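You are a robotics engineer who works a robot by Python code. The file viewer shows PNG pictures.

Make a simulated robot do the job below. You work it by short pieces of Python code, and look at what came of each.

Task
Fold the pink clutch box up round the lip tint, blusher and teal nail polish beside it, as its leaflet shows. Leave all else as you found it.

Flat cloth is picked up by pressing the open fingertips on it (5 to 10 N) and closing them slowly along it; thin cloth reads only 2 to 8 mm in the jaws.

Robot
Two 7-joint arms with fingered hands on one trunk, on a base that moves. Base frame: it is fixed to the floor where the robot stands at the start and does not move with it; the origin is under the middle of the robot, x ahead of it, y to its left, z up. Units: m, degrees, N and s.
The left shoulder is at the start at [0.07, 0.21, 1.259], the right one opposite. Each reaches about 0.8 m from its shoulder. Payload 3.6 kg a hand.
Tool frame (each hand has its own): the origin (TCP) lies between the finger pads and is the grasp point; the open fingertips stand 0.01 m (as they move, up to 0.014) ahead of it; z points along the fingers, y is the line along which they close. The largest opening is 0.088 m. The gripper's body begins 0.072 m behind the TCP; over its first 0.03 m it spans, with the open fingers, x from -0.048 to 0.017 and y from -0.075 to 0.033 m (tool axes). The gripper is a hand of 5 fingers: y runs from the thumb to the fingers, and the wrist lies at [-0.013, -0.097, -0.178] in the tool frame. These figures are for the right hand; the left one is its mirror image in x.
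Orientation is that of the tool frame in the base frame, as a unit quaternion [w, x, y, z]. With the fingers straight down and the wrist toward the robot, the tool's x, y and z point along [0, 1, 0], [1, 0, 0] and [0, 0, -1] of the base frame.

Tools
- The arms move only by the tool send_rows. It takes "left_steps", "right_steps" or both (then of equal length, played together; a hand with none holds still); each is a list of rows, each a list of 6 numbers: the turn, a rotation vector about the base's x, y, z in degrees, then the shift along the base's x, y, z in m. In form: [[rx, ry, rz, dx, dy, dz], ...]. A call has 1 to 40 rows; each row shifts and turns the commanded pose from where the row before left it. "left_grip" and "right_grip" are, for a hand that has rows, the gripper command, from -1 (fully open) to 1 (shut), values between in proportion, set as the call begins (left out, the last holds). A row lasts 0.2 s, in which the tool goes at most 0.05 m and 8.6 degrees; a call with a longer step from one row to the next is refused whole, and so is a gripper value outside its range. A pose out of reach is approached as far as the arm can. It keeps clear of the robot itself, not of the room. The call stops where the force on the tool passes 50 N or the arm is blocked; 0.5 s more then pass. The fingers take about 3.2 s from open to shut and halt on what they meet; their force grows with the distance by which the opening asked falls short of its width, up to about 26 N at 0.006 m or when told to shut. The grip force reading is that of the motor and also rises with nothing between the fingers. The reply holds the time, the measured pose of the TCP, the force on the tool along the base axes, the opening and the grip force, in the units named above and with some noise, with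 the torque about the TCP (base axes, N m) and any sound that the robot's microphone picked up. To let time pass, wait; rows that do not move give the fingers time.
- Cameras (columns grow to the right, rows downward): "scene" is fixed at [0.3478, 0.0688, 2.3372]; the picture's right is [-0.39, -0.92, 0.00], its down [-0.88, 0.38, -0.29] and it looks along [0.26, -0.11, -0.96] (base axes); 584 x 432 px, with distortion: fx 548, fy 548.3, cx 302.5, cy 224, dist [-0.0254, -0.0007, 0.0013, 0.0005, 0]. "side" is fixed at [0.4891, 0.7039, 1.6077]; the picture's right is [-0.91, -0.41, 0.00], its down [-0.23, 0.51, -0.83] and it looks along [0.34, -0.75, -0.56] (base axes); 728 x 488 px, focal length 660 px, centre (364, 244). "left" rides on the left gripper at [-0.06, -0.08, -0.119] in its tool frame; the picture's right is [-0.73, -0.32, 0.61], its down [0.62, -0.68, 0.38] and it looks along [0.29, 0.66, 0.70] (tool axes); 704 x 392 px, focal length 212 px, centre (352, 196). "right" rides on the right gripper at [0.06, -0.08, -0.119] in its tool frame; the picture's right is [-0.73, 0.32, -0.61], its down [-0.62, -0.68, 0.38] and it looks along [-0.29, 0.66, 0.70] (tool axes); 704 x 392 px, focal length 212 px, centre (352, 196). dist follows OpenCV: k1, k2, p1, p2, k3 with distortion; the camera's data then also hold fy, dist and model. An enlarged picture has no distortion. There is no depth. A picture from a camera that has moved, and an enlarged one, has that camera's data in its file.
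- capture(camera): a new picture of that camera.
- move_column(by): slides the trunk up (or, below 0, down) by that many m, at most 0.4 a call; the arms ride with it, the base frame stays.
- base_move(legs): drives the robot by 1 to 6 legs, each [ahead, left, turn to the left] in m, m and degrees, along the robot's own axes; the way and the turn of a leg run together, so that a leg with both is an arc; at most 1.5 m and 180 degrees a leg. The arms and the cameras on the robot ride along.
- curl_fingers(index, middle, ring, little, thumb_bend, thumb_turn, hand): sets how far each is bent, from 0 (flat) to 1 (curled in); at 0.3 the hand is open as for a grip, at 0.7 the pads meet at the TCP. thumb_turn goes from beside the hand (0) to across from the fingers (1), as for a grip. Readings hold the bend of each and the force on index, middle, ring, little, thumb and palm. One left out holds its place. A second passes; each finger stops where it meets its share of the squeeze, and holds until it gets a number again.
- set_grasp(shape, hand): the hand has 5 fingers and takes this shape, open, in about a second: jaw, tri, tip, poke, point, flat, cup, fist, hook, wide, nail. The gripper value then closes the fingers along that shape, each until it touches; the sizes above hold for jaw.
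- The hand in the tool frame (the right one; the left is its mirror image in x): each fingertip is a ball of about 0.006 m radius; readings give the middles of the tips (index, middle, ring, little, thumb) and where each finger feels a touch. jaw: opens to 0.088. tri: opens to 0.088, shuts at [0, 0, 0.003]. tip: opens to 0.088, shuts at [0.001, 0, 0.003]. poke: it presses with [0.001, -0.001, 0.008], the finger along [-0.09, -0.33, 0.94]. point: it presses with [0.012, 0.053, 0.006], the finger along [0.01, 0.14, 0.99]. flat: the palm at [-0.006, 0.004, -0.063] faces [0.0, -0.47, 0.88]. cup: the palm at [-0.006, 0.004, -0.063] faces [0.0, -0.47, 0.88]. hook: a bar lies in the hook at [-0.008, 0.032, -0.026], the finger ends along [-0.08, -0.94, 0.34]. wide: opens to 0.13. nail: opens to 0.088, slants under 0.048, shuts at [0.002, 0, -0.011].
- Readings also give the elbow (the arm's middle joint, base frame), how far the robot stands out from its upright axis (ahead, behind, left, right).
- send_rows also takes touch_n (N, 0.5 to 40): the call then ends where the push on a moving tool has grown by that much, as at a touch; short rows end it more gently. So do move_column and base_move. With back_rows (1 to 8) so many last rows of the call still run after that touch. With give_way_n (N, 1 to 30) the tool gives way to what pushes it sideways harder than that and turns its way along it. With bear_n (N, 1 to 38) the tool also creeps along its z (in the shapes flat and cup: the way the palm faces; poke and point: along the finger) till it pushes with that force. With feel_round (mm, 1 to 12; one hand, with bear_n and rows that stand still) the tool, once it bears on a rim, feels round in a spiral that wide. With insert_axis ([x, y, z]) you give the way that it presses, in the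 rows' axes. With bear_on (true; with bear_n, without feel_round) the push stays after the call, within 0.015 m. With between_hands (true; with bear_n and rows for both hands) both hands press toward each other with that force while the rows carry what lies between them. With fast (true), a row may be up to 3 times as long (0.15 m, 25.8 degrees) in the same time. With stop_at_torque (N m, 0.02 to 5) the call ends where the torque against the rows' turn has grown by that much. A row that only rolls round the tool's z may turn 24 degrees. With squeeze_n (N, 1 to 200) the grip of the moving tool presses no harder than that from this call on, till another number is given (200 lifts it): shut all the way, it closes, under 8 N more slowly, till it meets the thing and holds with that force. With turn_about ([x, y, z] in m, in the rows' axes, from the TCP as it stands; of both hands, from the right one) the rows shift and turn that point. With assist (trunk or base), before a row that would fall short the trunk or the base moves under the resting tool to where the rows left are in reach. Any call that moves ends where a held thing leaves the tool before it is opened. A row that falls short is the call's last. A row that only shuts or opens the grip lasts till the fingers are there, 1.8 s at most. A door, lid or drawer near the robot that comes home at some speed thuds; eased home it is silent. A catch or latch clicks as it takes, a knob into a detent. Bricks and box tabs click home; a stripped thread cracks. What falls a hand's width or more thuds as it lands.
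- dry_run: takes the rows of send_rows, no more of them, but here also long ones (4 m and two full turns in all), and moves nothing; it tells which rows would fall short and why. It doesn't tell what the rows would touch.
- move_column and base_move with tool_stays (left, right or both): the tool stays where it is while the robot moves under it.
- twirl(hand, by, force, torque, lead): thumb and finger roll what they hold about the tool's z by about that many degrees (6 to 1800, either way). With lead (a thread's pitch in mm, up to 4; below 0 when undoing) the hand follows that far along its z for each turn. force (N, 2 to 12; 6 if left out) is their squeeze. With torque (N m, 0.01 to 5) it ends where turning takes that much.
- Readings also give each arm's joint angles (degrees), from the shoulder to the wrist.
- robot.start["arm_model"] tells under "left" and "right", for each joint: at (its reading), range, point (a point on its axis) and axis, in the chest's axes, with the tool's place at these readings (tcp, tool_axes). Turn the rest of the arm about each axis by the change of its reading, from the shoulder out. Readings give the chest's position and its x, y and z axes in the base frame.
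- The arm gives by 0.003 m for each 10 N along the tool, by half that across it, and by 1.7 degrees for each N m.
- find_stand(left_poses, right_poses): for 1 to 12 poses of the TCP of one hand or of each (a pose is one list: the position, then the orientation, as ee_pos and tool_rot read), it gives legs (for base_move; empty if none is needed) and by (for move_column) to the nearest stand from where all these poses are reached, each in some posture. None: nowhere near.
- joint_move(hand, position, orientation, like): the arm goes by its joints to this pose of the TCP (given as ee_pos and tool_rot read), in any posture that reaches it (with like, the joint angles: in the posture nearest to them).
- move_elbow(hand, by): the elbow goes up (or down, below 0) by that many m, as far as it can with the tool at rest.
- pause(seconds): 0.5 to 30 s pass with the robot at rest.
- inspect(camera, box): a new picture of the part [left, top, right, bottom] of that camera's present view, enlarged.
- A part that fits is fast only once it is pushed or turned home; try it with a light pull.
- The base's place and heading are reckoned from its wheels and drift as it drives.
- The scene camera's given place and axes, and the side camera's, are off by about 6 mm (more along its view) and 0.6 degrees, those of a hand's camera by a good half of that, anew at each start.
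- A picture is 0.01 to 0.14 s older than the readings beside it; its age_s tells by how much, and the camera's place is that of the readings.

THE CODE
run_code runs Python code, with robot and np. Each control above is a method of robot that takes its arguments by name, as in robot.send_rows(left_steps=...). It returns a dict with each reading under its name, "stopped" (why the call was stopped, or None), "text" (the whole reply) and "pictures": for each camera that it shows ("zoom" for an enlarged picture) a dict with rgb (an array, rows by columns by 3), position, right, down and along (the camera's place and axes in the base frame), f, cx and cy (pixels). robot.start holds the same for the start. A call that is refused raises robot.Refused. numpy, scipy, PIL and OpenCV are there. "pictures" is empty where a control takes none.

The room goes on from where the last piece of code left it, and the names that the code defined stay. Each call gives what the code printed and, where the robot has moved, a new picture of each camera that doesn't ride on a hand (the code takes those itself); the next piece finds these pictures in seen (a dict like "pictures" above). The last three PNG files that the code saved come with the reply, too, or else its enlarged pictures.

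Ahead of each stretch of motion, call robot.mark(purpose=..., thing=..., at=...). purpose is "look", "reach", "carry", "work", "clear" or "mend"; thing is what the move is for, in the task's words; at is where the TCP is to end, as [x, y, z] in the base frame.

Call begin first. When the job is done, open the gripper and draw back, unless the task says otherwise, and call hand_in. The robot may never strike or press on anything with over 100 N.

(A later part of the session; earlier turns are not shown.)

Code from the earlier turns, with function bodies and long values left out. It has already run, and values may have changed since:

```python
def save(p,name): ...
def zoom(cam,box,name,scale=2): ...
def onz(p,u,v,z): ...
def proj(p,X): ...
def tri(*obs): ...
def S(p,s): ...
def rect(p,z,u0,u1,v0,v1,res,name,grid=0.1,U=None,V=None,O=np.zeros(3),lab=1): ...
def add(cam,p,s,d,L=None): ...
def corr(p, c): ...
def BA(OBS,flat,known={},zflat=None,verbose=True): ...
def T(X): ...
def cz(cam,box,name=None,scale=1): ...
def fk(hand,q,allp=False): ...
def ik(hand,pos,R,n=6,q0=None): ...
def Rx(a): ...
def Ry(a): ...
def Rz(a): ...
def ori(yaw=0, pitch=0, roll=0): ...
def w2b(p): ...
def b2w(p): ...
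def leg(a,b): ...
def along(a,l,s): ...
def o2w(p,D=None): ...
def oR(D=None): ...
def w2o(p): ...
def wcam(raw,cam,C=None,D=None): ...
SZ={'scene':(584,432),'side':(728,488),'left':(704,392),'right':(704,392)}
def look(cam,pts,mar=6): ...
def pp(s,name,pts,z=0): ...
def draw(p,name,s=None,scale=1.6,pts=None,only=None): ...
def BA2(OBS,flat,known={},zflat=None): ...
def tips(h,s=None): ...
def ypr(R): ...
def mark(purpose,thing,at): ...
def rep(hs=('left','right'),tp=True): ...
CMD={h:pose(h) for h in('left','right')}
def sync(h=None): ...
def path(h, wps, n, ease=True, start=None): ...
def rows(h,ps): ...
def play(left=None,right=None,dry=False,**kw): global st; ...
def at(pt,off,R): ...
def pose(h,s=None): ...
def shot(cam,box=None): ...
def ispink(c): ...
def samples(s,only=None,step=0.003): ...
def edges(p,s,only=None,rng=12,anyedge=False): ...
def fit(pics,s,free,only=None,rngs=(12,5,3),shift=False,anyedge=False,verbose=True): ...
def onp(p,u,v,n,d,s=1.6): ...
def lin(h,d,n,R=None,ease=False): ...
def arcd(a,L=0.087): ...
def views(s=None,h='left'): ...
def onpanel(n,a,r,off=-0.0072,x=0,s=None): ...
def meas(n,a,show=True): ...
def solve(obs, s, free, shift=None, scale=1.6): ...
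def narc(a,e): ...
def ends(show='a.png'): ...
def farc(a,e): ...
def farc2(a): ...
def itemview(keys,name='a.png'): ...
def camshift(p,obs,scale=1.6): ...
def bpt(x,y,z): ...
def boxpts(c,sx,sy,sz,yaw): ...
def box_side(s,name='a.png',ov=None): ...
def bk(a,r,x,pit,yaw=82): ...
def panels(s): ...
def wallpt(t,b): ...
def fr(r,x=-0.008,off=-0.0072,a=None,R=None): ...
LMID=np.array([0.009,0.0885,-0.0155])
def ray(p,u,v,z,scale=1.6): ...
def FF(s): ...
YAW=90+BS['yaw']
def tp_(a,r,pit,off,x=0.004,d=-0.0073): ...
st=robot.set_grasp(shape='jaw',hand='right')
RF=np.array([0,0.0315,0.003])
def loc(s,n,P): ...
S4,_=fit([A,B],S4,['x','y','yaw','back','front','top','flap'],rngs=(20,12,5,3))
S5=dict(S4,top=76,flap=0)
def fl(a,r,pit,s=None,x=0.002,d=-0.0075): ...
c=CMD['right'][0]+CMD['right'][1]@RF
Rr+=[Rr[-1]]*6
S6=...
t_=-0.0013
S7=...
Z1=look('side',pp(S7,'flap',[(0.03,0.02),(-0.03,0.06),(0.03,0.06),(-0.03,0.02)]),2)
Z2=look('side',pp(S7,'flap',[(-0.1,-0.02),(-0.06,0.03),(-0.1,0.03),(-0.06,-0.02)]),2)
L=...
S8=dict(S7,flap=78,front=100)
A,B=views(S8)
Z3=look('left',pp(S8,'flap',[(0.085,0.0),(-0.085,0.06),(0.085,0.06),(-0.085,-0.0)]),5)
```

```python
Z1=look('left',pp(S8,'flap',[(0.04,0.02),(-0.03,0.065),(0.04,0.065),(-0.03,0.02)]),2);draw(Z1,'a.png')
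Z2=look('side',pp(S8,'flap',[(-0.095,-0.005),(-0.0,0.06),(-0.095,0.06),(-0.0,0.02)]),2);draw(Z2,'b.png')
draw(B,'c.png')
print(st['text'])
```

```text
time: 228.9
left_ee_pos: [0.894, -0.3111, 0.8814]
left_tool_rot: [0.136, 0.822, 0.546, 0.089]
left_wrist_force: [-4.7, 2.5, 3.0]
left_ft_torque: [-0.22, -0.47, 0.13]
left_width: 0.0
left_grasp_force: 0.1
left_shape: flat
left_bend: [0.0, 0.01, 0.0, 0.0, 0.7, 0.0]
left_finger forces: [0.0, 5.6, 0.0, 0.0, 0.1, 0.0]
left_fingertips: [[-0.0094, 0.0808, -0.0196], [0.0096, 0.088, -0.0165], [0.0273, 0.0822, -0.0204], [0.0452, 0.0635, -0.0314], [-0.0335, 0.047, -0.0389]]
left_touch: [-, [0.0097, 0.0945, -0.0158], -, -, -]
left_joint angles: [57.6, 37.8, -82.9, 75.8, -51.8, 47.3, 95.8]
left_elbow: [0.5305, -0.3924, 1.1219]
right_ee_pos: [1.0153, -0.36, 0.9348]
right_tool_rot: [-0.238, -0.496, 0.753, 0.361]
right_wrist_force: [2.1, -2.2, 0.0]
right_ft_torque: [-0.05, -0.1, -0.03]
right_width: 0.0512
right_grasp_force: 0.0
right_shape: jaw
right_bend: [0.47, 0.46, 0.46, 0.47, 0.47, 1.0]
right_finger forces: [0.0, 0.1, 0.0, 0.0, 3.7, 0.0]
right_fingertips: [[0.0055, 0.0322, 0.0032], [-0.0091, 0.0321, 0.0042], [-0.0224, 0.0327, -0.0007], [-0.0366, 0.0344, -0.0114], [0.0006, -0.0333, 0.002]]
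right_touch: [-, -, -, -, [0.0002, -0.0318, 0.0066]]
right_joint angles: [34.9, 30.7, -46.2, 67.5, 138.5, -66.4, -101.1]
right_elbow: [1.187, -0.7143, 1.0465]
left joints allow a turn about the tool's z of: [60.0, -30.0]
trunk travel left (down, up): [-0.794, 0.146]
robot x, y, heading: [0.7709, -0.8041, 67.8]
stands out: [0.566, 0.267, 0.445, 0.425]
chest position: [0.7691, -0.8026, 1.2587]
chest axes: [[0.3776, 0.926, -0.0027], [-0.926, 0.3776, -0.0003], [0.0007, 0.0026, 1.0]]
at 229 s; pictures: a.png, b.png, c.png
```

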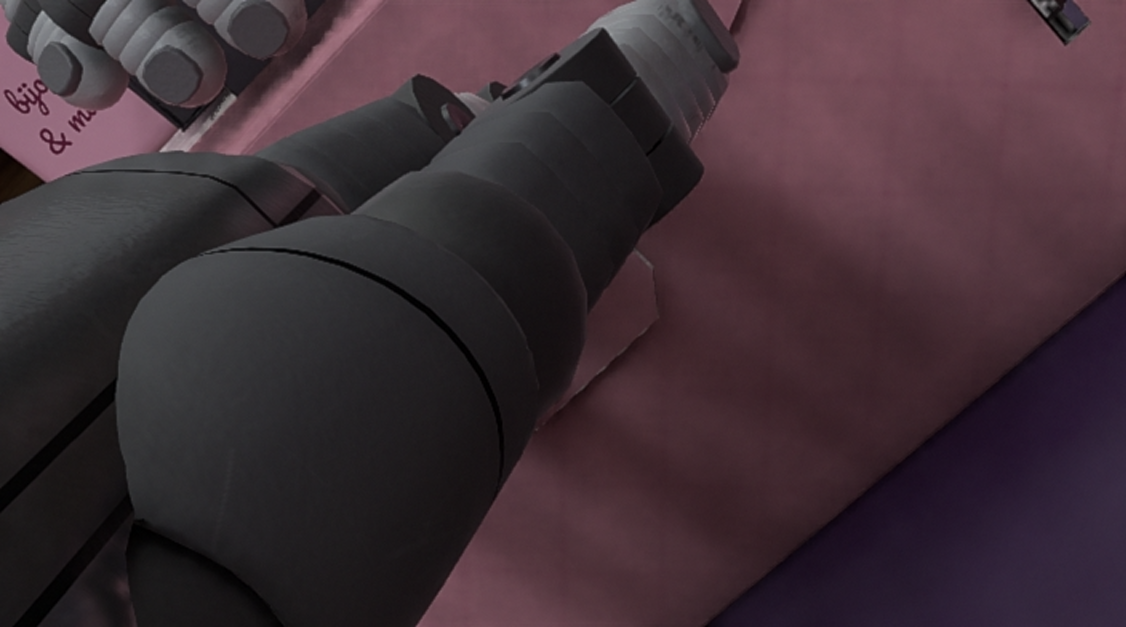

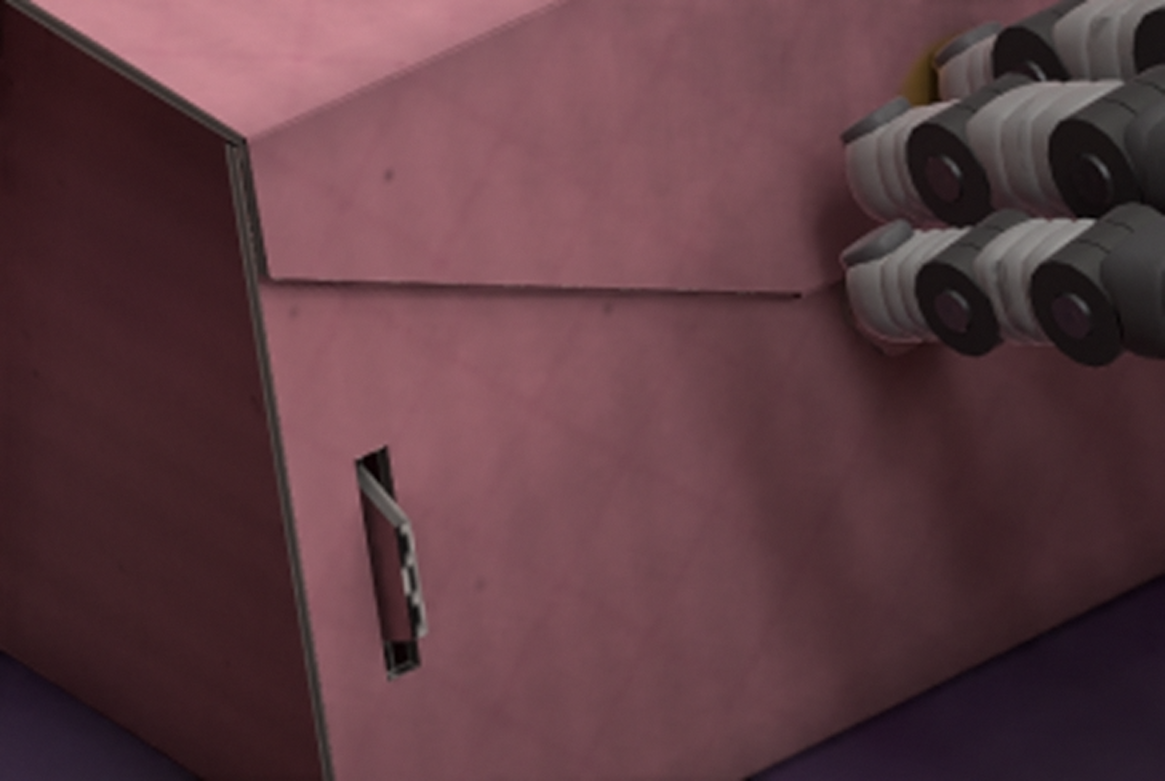

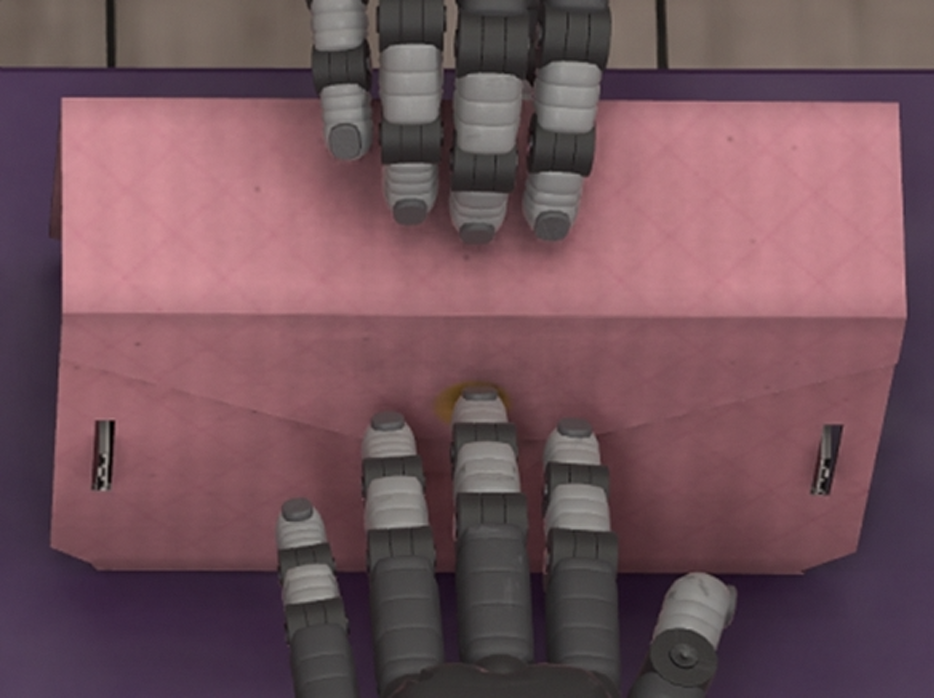

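```python
nf=panels(S8)['front'][1][:,2];print(nf)
L=lin('left',nf*0.005,5)
mark('work','pink clutch box flap tongue',L[-1][0])
play(left=L,touch_n=7);rep()
A,B=views(S8);draw(A,'a.png')
Z1=look('left',pp(S8,'flap',[(0.04,0.02),(-0.03,0.065),(0.04,0.065),(-0.03,0.02)]),2);draw(Z1,'b.png')
Z2=look('side',pp(S8,'flap',[(-0.095,-0.005),(-0.0,0.06),(-0.095,0.06),(-0.0,0.02)]),2);draw(Z2,'c.png')
```

```text
[-0.0336 -0.9842 -0.1736]
t 230.6 stopped: None []
["left joints allow a turn about the tool's z of: [60.0, -30.0]"]
left [0.0082 0.1029 0.0193] [-91.1  19.3  -0.1] F [0.2 9.7 3.7] w 0.0 g 0.0 ff [0.1, 10.8, 0.0, 0.0, 0.1, 0.0] q [ 57.  37. -83.  75. -52.  47.  95.] [('left_touch', [None, [0.007, 0.0952, -0.0174], None, None, None])]
  tips [[-2.4, 33.3, 64.5], [16.2, 24.4, 63.9], [34.2, 31.5, 65.7], [52.6, 52.4, 69.9], [-25.8, 72.0, 71.6]]
right [ 0.011  -0.025   0.0755] [88.2 51.2  0. ] F [ -1.2 -10.    3.2] w 0.0514 g 0.2 ff [0.0, 0.0, 0.0, 0.0, 9.8, 0.0] q [  35.   31.  -46.   68.  138.  -66. -101.] [('right_touch', [None, None, None, None, [-0.0009, -0.0341, 0.0065]])]
  tips [[6.2, -2.1, 98.6], [20.9, -1.9, 97.9], [34.0, -5.7, 101.4], [48.0, -13.4, 109.5], [10.1, -46.0, 46.9]]
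at 231 s; pictures: scene, side, a.png, b.png, c.png
```

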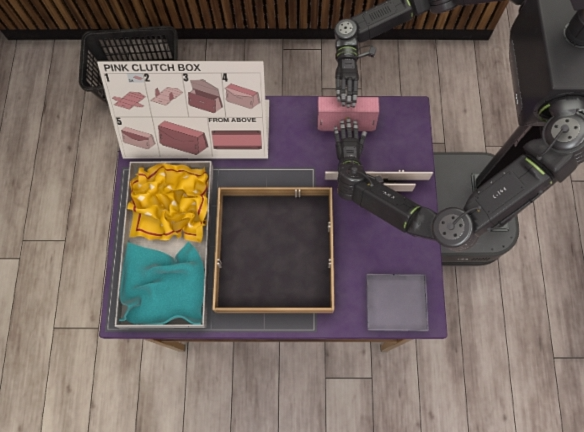

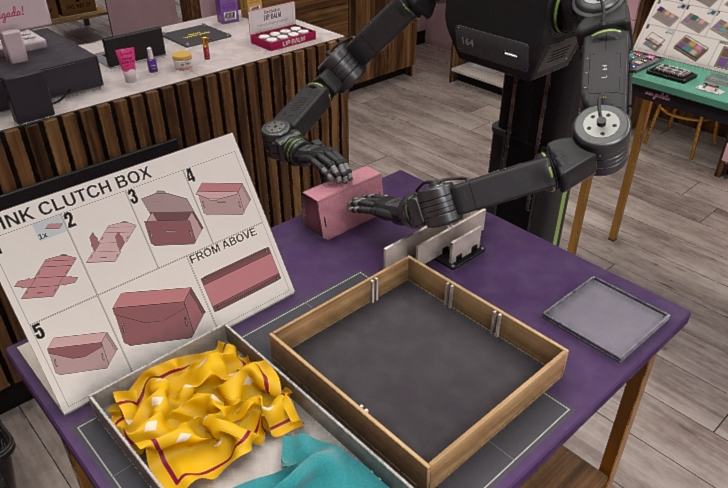

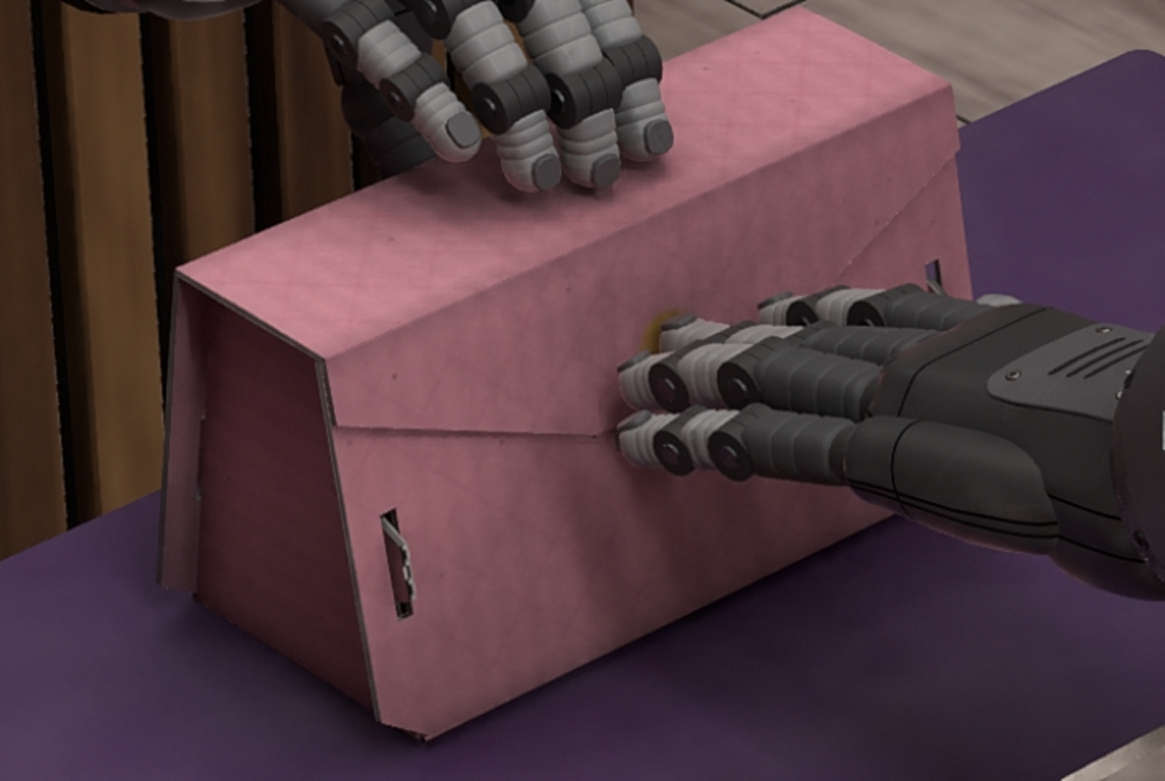

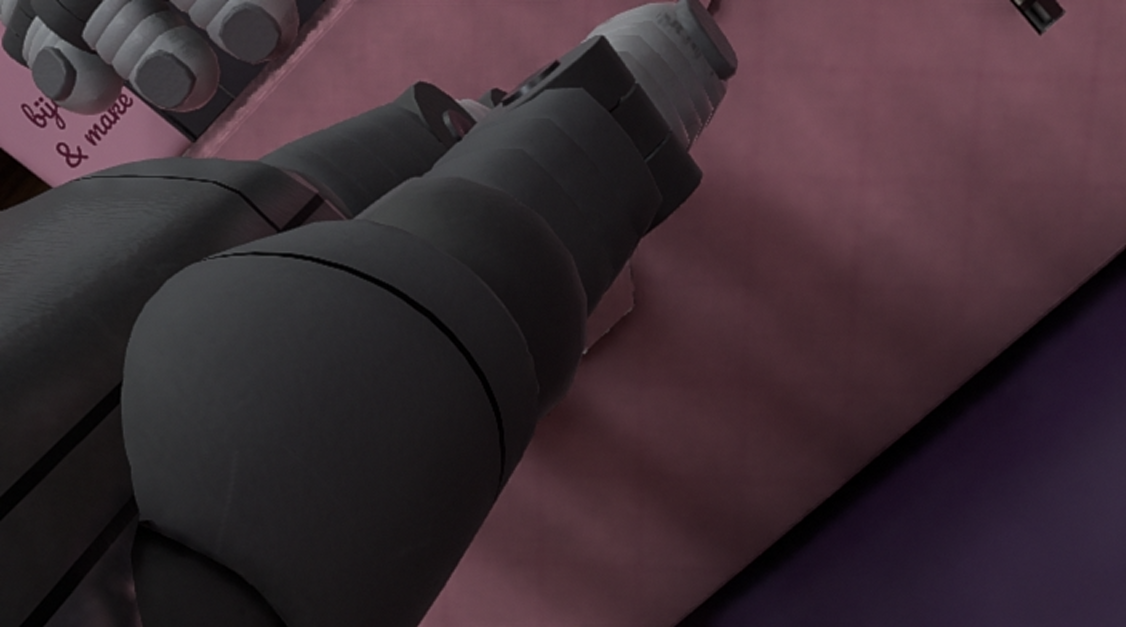

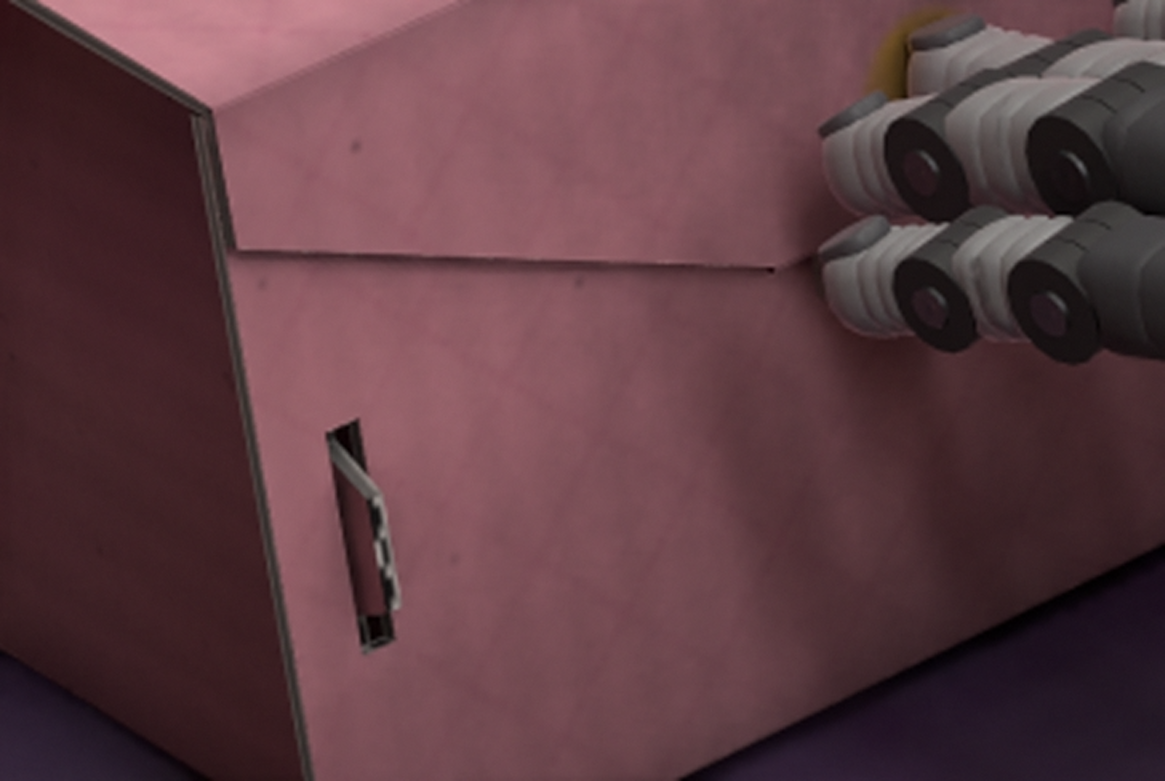

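```python
c=CMD['left'][0]+CMD['left'][1]@LMID;Rl=CMD['left'][1];print(c)
L=path('left',[at((0.0139,0.0255,0.0575),LMID,Rl),at((0.0140,0.0277,0.048),LMID,Rl)],6)
mark('work','pink clutch box flap tongue',L[-1][0])
play(left=L);rep()
A,B=views(S8);draw(A,'a.png');draw(B,'c.png')
Z1=look('left',pp(S8,'flap',[(0.04,0.02),(-0.03,0.065),(0.04,0.065),(-0.03,0.02)]),2);draw(Z1,'b.png')
```

```text
[0.0137 0.0213 0.0606]
t 232.5 stopped: None []
["left joints allow a turn about the tool's z of: [60.0, -30.0]"]
left [0.0091 0.1077 0.0081] [-91.2  19.4   0. ] F [1.  7.  5.1] w 0.0 g 0.1 ff [0.0, 7.3, 0.0, 0.1, 0.0, 0.1] q [ 56.  37. -82.  73. -51.  48.  93.] [('left_touch', [None, [0.0086, 0.0995, -0.0218], None, None, None])]
  tips [[-1.8, 38.2, 53.4], [15.3, 27.1, 59.6], [34.9, 36.4, 54.6], [53.3, 57.3, 58.8], [-25.1, 77.0, 60.4]]
right [ 0.0112 -0.0232  0.0754] [88.2 51.3 -0.1] F [-0.3 -7.1 -1. ] w 0.0507 g 0.1 ff [0.1, 0.1, 0.0, 0.0, 7.2, 0.0] q [  35.   31.  -46.   68.  138.  -66. -101.] [('right_touch', [None, None, None, None, [-0.0011, -0.0325, 0.0064]])]
  tips [[6.4, -0.4, 98.5], [21.0, -0.1, 97.8], [34.2, -4.0, 101.4], [48.1, -11.7, 109.4], [10.3, -41.3, 47.7]]
at 233 s; pictures: scene, side, a.png, c.png, b.png
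```

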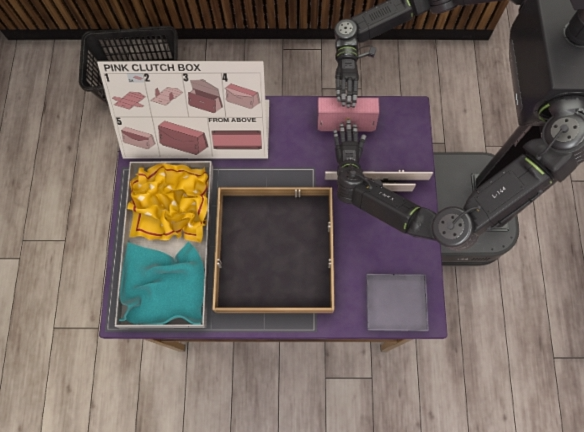

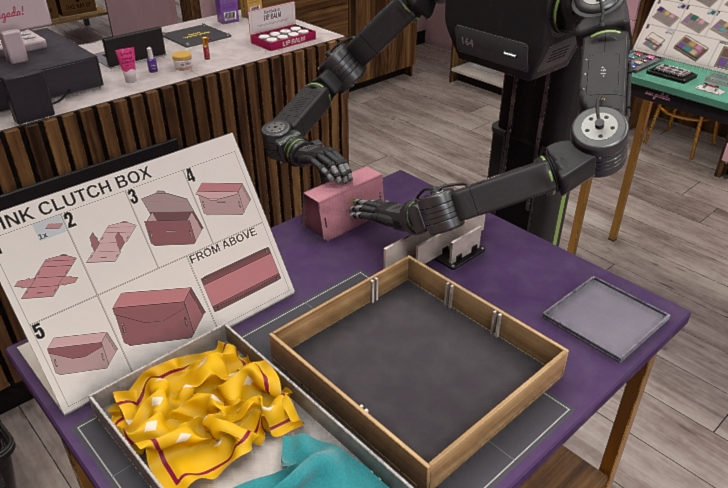

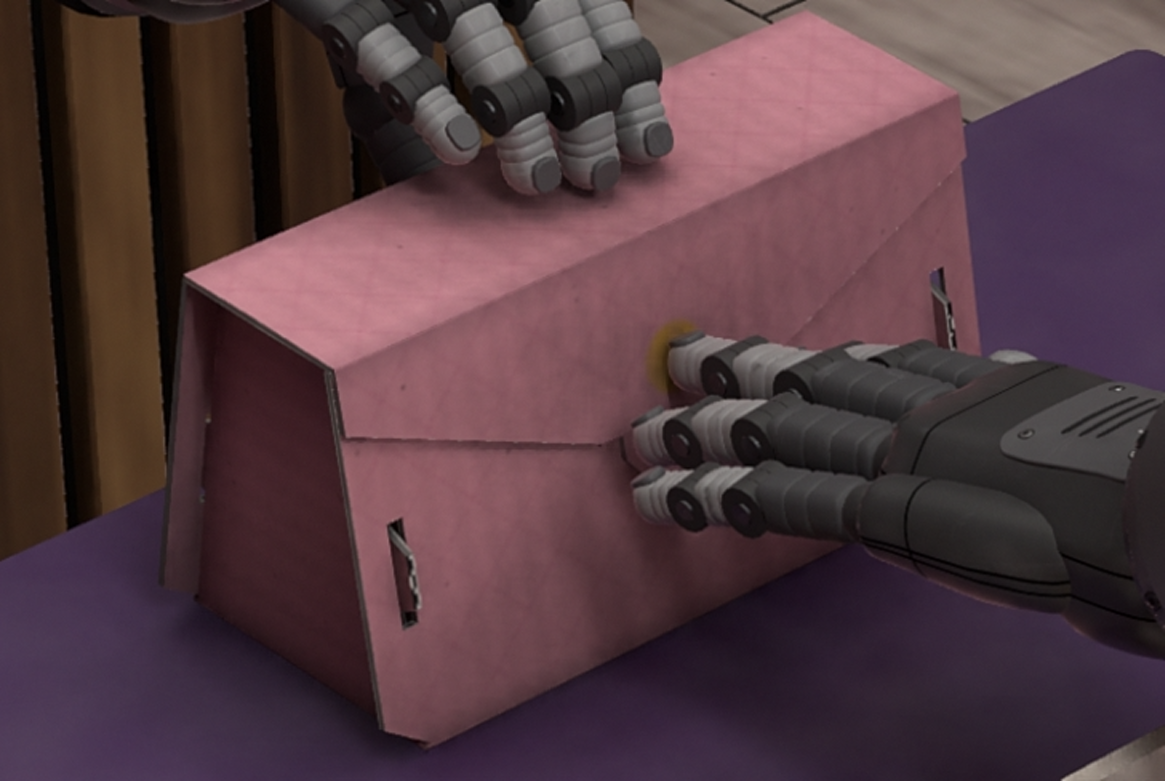

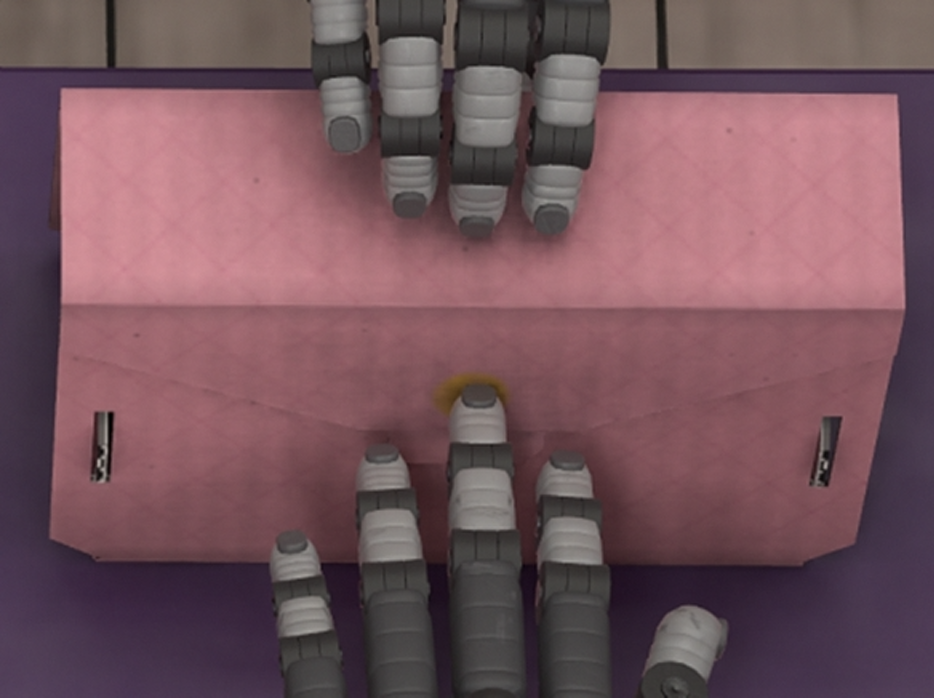

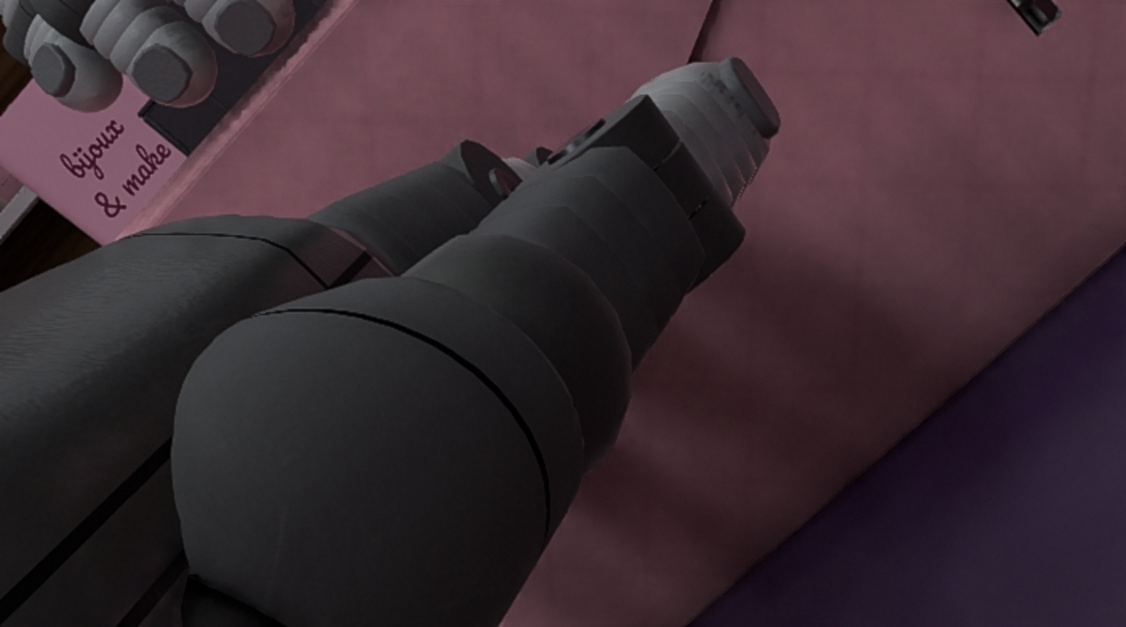

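```python
def avg(cam,pts,mar=2,n=8):
    p=shot(cam);uv=proj(p,np.array(pts,float));lo=uv.min(0)-mar;hi=uv.max(0)+mar
    lo=np.clip(lo,0,np.array(SZ[cam])-20);hi=np.clip(hi,lo+20,SZ[cam])
    ps=[shot(cam,[*lo,*hi]) for _ in range(n)];q=dict(ps[0]);q['rgb']=np.mean([np.asarray(x['rgb'],float) for x in ps],0);return q
def stretch(q):
    im=np.asarray(q['rgb'],float);lo,hi=np.percentile(im,[1,99.5]);return dict(q,rgb=np.clip((im-lo)/(hi-lo),0,1)**0.8*255)
Z1=avg('side',pp(S8,'flap',[(-0.035,0.03),(-0.005,0.055),(-0.035,0.055),(-0.005,0.03)]));draw(stretch(Z1),'a.png')
Z2=avg('scene',pp(S8,'flap',[(-0.03,0.025),(0.03,0.055),(-0.03,0.055),(0.03,0.025)]));draw(stretch(Z2),'b.png')
Z3=avg('side',pp(S8,'flap',[(-0.095,-0.005),(-0.07,0.02),(-0.095,0.02),(-0.07,-0.005)]));draw(stretch(Z3),'c.png')
```

```text
at 233 s; pictures: a.png, b.png, c.png
```

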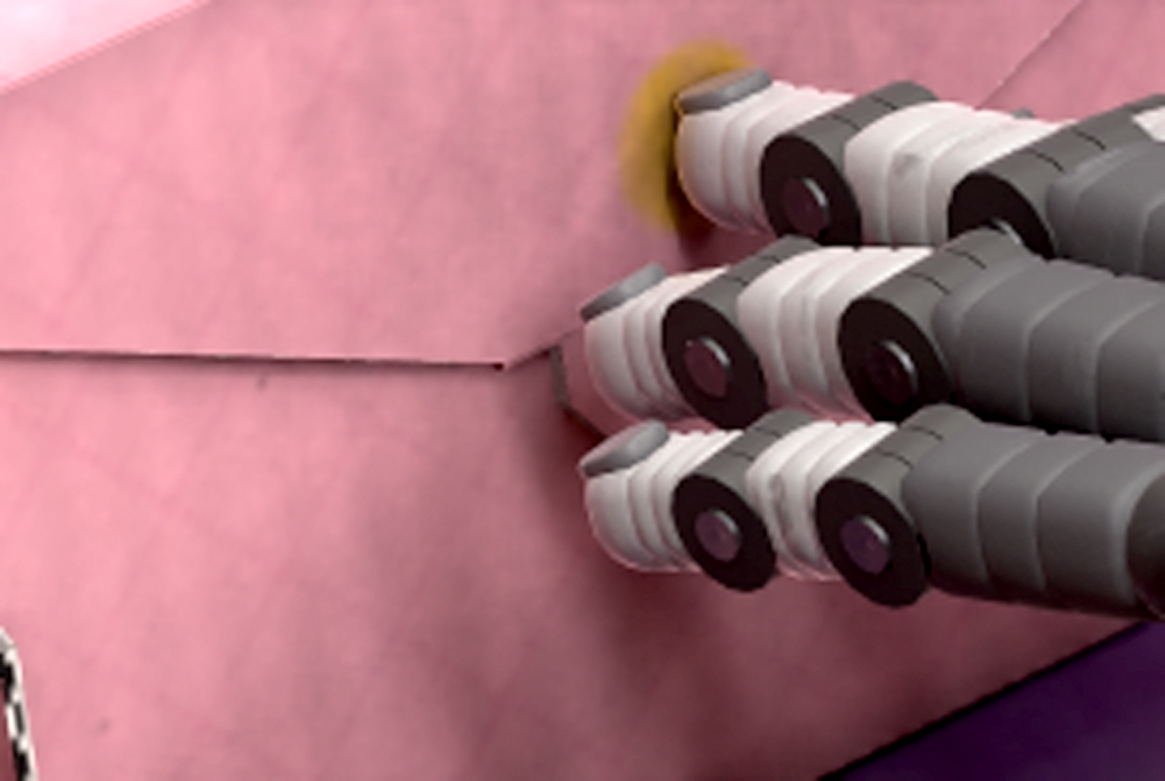

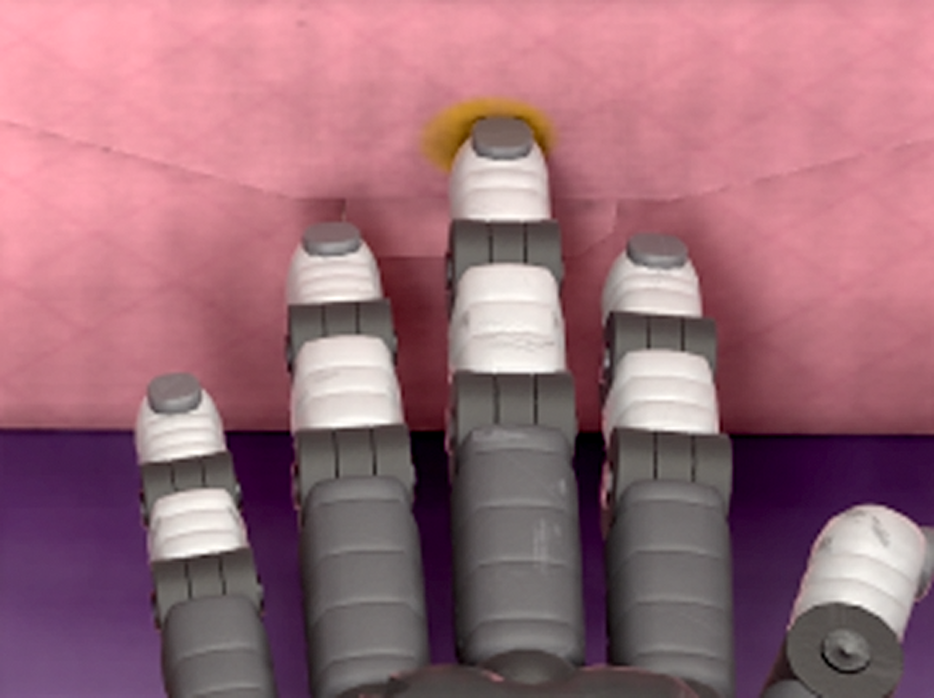

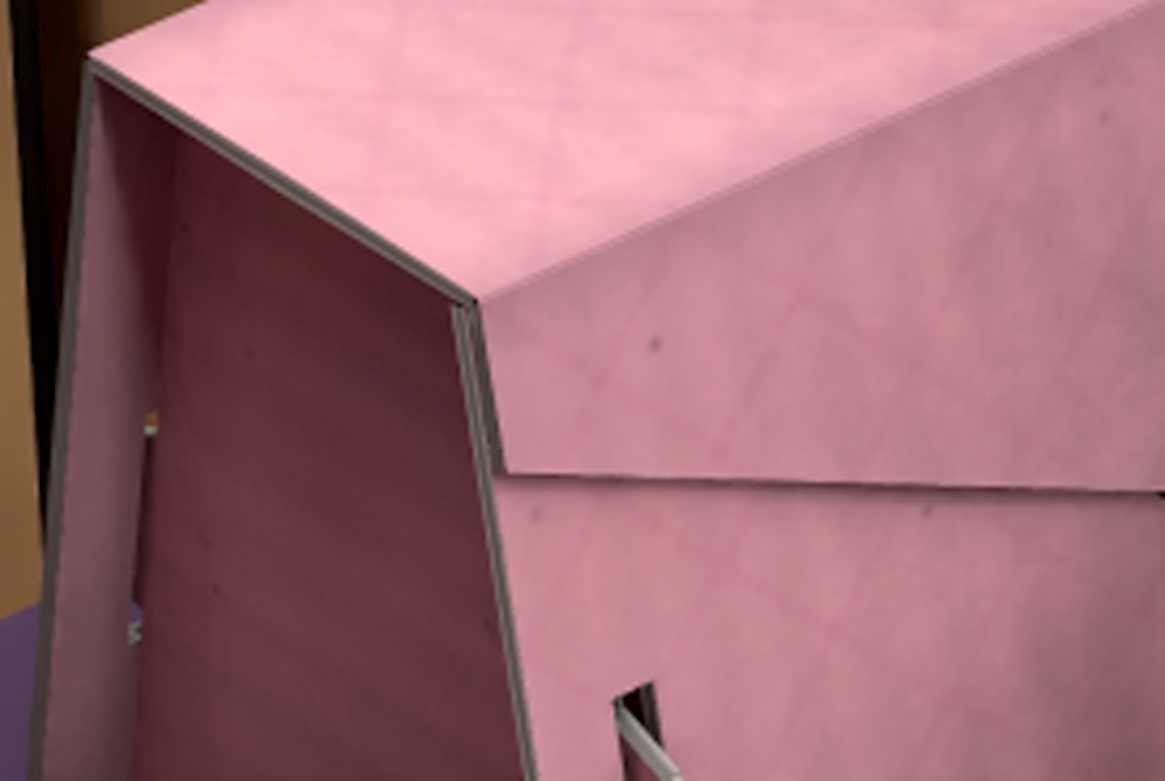

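```python
L=path('left',[at((0.0142,0.0298,0.0465),LMID,Rl),at((0.0143,0.0310,0.043),LMID,Rl)],4)
mark('work','pink clutch box flap tongue',L[-1][0])
play(left=L);rep()
def tv():
    Z1=avg('side',pp(S8,'flap',[(-0.035,0.02),(0.02,0.06),(-0.035,0.06),(0.02,0.02)]),n=4);draw(stretch(Z1),'a.png')
    Z2=avg('scene',pp(S8,'flap',[(-0.03,0.025),(0.03,0.055),(-0.03,0.055),(0.03,0.025)]),n=4);draw(stretch(Z2),'b.png')
    return Z1,Z2
tv();
```

```text
t 234.0 stopped: None []
["left joints allow a turn about the tool's z of: [60.0, -40.0]"]
left [0.007  0.1102 0.0032] [-91.4  19.   -0. ] F [-0.1  2.5  3.9] w 0.0 g 0.0 ff [0.1, 5.5, 0.1, 0.0, 0.1, 0.0] q [ 56.  37. -82.  72. -51.  48.  92.] [('left_touch', [None, [0.0041, 0.0956, -0.0155], None, None, None])]
  tips [[-4.1, 40.5, 48.1], [14.1, 31.6, 47.3], [32.6, 38.5, 49.3], [51.0, 59.3, 53.6], [-27.2, 79.3, 55.3]]
right [ 0.0112 -0.0227  0.0757] [88.3 51.3 -0.1] F [-0.7 -4.9  0.6] w 0.0497 g 0.1 ff [0.1, 0.0, 0.0, 0.1, 4.6, 0.0] q [  35.   31.  -46.   68.  138.  -66. -101.] [('right_touch', [None, None, None, None, [-0.0011, -0.0299, 0.0085]])]
  tips [[6.4, 0.0, 98.8], [21.0, 0.3, 98.2], [34.2, -3.5, 101.7], [48.1, -11.2, 109.7], [11.3, -40.1, 50.6]]
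at 234 s; pictures: scene, side, a.png, b.png
```

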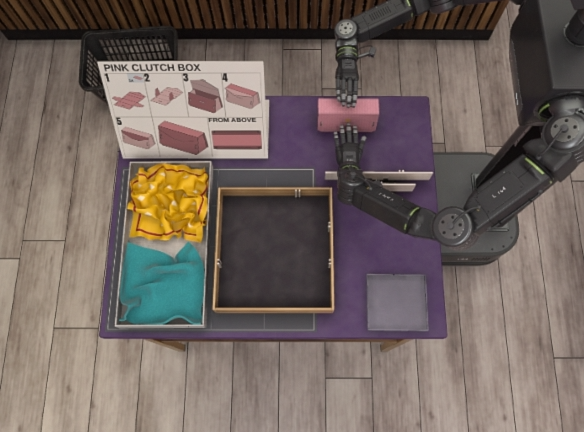

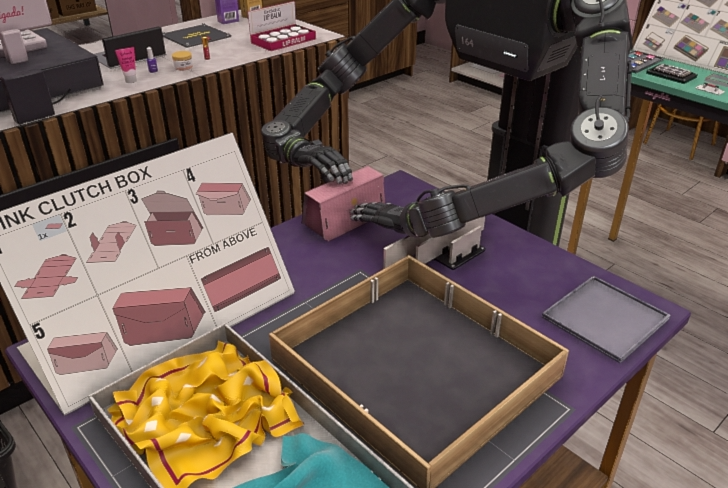

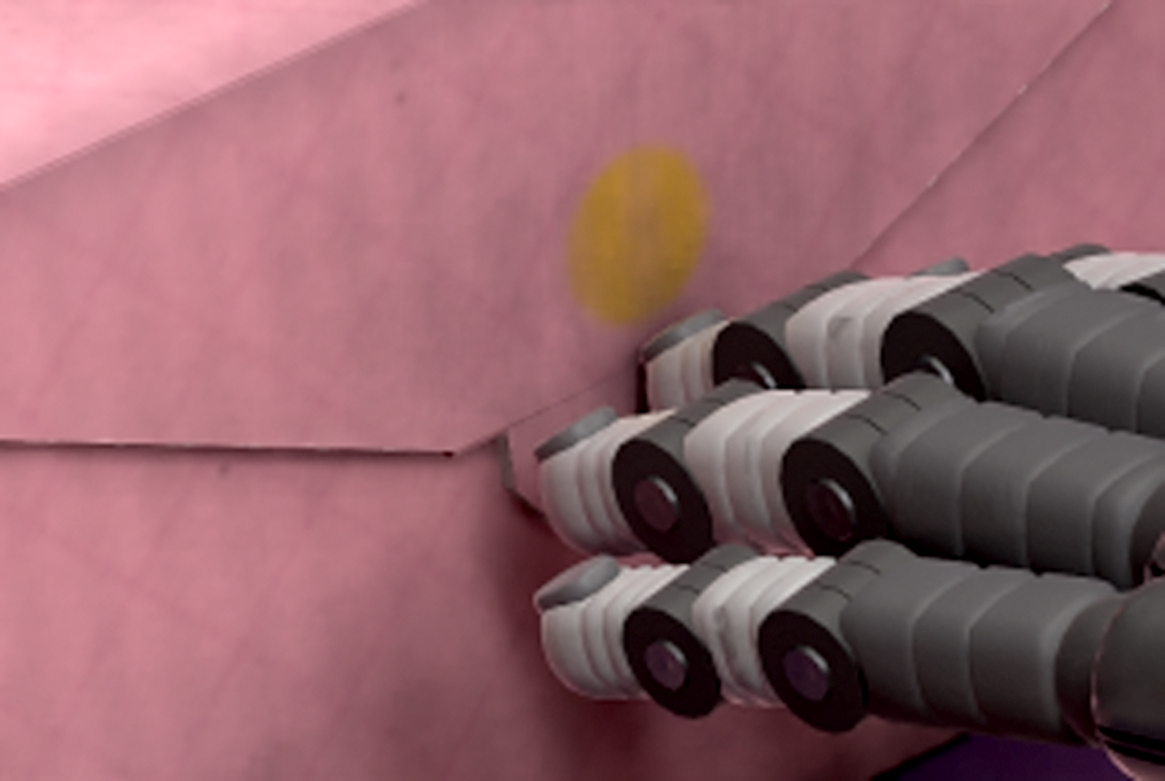

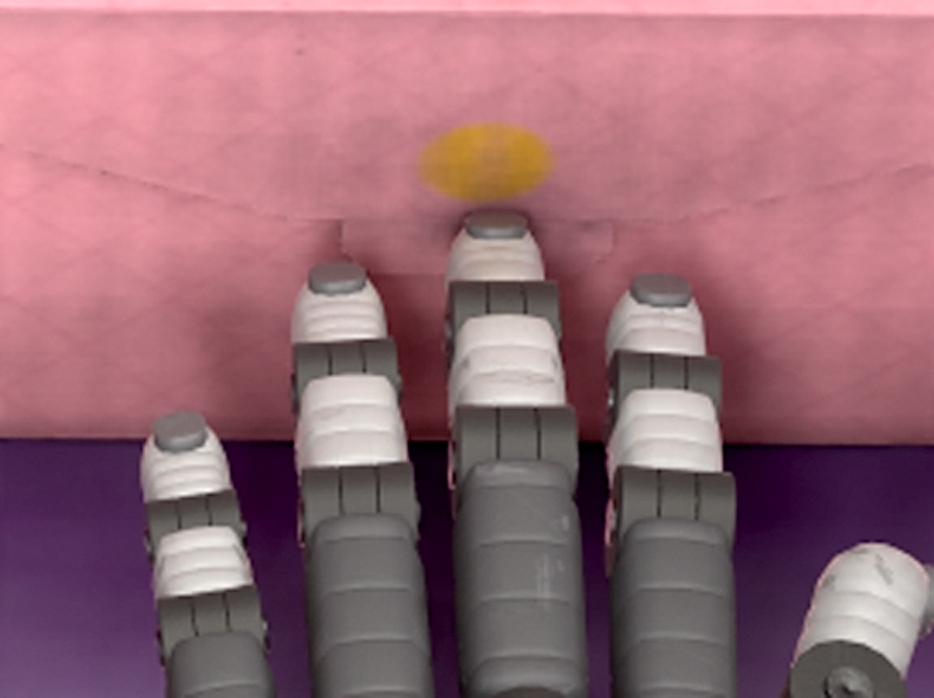

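```python
L=path('left',[at((0.0141,0.0225,0.0445),LMID,Rl)],7,ease=False)
mark('work','pink clutch box flap tongue',L[-1][0])
play(left=L,touch_n=10);rep()
tv();
```

```text
t 236.0 stopped: None []
["left joints allow a turn about the tool's z of: [60.0, -30.0]"]
left [0.0083 0.1059 0.0046] [-91.2  19.5   0. ] F [-0.1  9.1  4.9] w 0.0 g 0.0 ff [0.1, 10.4, 0.0, 0.1, 0.0, 0.1] q [ 56.  36. -82.  73. -51.  48.  93.] [('left_touch', [None, [0.0076, 0.0936, -0.0123], None, None, None])]
  tips [[-2.6, 36.5, 50.1], [15.9, 29.1, 46.5], [34.1, 34.7, 51.3], [52.4, 55.6, 55.5], [-25.9, 75.3, 57.0]]
right [ 0.0106 -0.022   0.0754] [88.2 51.2 -0.1] F [-1.3 -6.3  0.8] w 0.0529 g 0.0 ff [0.0, 0.0, 0.0, 0.0, 6.8, 0.0] q [  35.   31.  -46.   68.  138.  -66. -101.] [('right_touch', [None, None, None, None, [0.0002, -0.0324, 0.0063]])]
  tips [[5.8, 0.8, 98.5], [20.4, 1.1, 97.8], [33.6, -2.8, 101.4], [47.5, -10.5, 109.5], [10.1, -41.2, 47.6]]
at 236 s; pictures: scene, side, a.png, b.png
```

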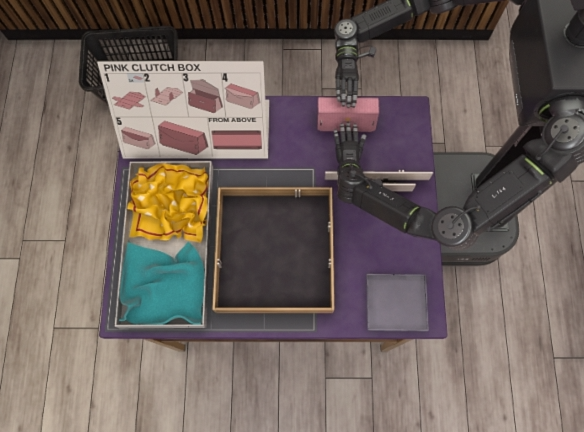

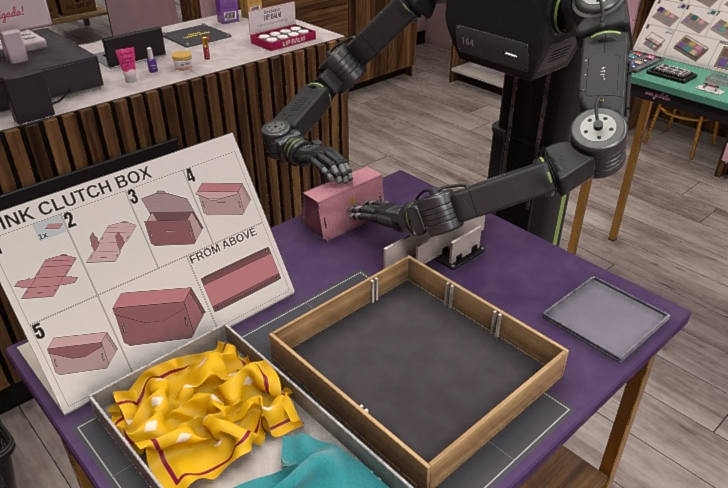

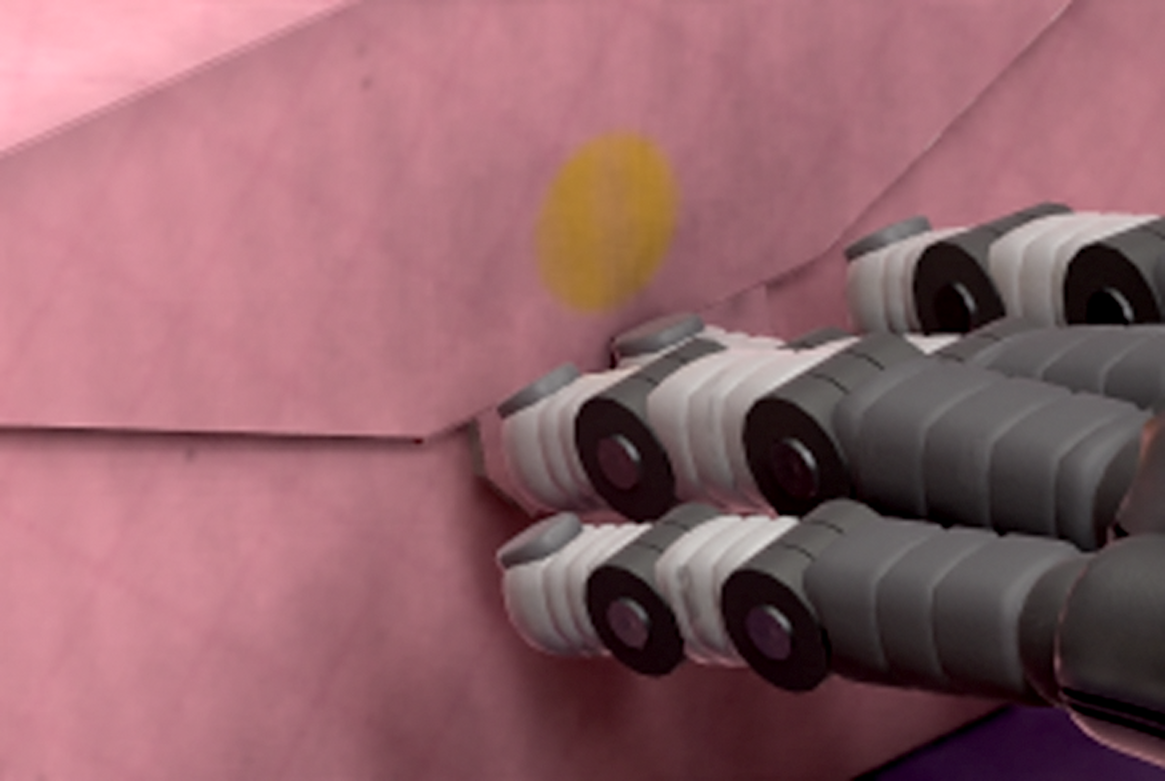

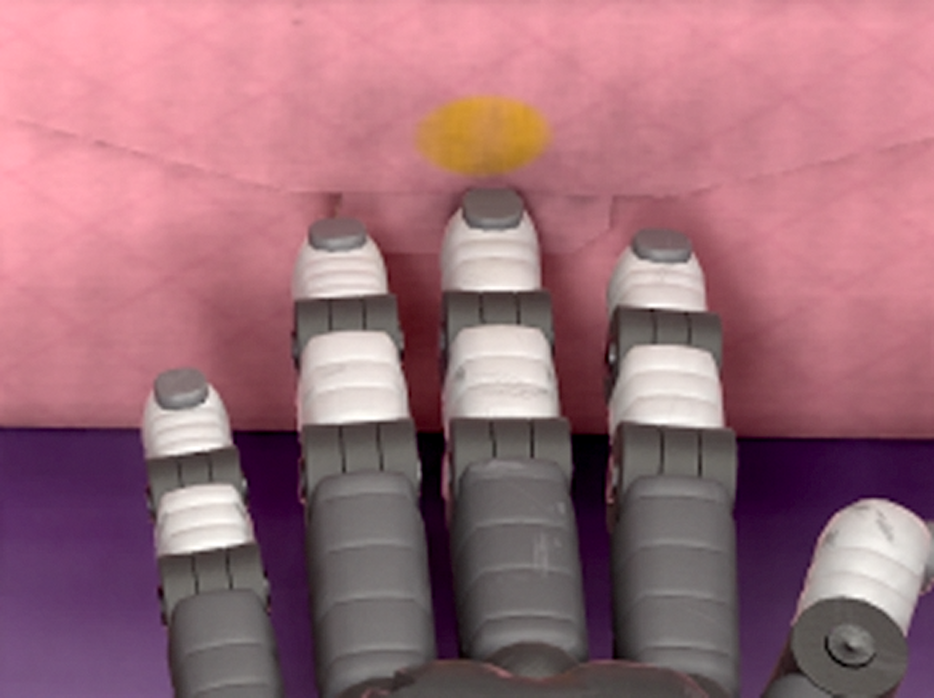

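```python
L=path('left',[at((0.0145,0.0305,0.0455),LMID,Rl),at((0.0147,0.0355,0.046),LMID,Rl)],5,ease=False)
mark('work','pink clutch box flap tongue',L[-1][0])
play(left=L);rep()
tv();
A,B=views(S8);draw(A,'c.png')
```

```text
t 237.7 stopped: None [('heard', 'click')]
["left joints allow a turn about the tool's z of: [60.0, -40.0]", 'heard: click']
left [0.0081 0.1155 0.0034] [-91.4  18.1  -0.1] F [-0.2  1.1 -1.2] w 0.0 g 0.1 ff [0.0, 1.6, 0.1, 0.0, 0.0, 0.1] q [ 56.  37. -83.  73. -52.  48.  93.] [('left_touch', [None, [0.006, 0.0956, -0.0172], None, None, None])]
  tips [[-2.9, 45.1, 47.2], [15.3, 35.2, 47.6], [33.8, 43.1, 48.3], [52.2, 63.9, 52.9], [-26.0, 83.8, 55.1]]
right [ 0.0109 -0.0219  0.075 ] [88.4 51.7  0. ] F [ 0.4 -1.5  0.2] w 0.0487 g 0.1 ff [0.0, 0.0, 0.1, 0.0, 0.9, 0.1] q [  35.   31.  -46.   67.  139.  -66. -101.] [('right_touch', [None, None, None, None, [0.0004, -0.0258, 0.0074]])]
  tips [[6.0, 0.7, 98.3], [20.6, 1.0, 97.6], [33.8, -2.8, 101.1], [47.8, -10.5, 109.1], [9.8, -37.8, 49.6]]
at 238 s; pictures: scene, side, a.png, b.png, c.png
```

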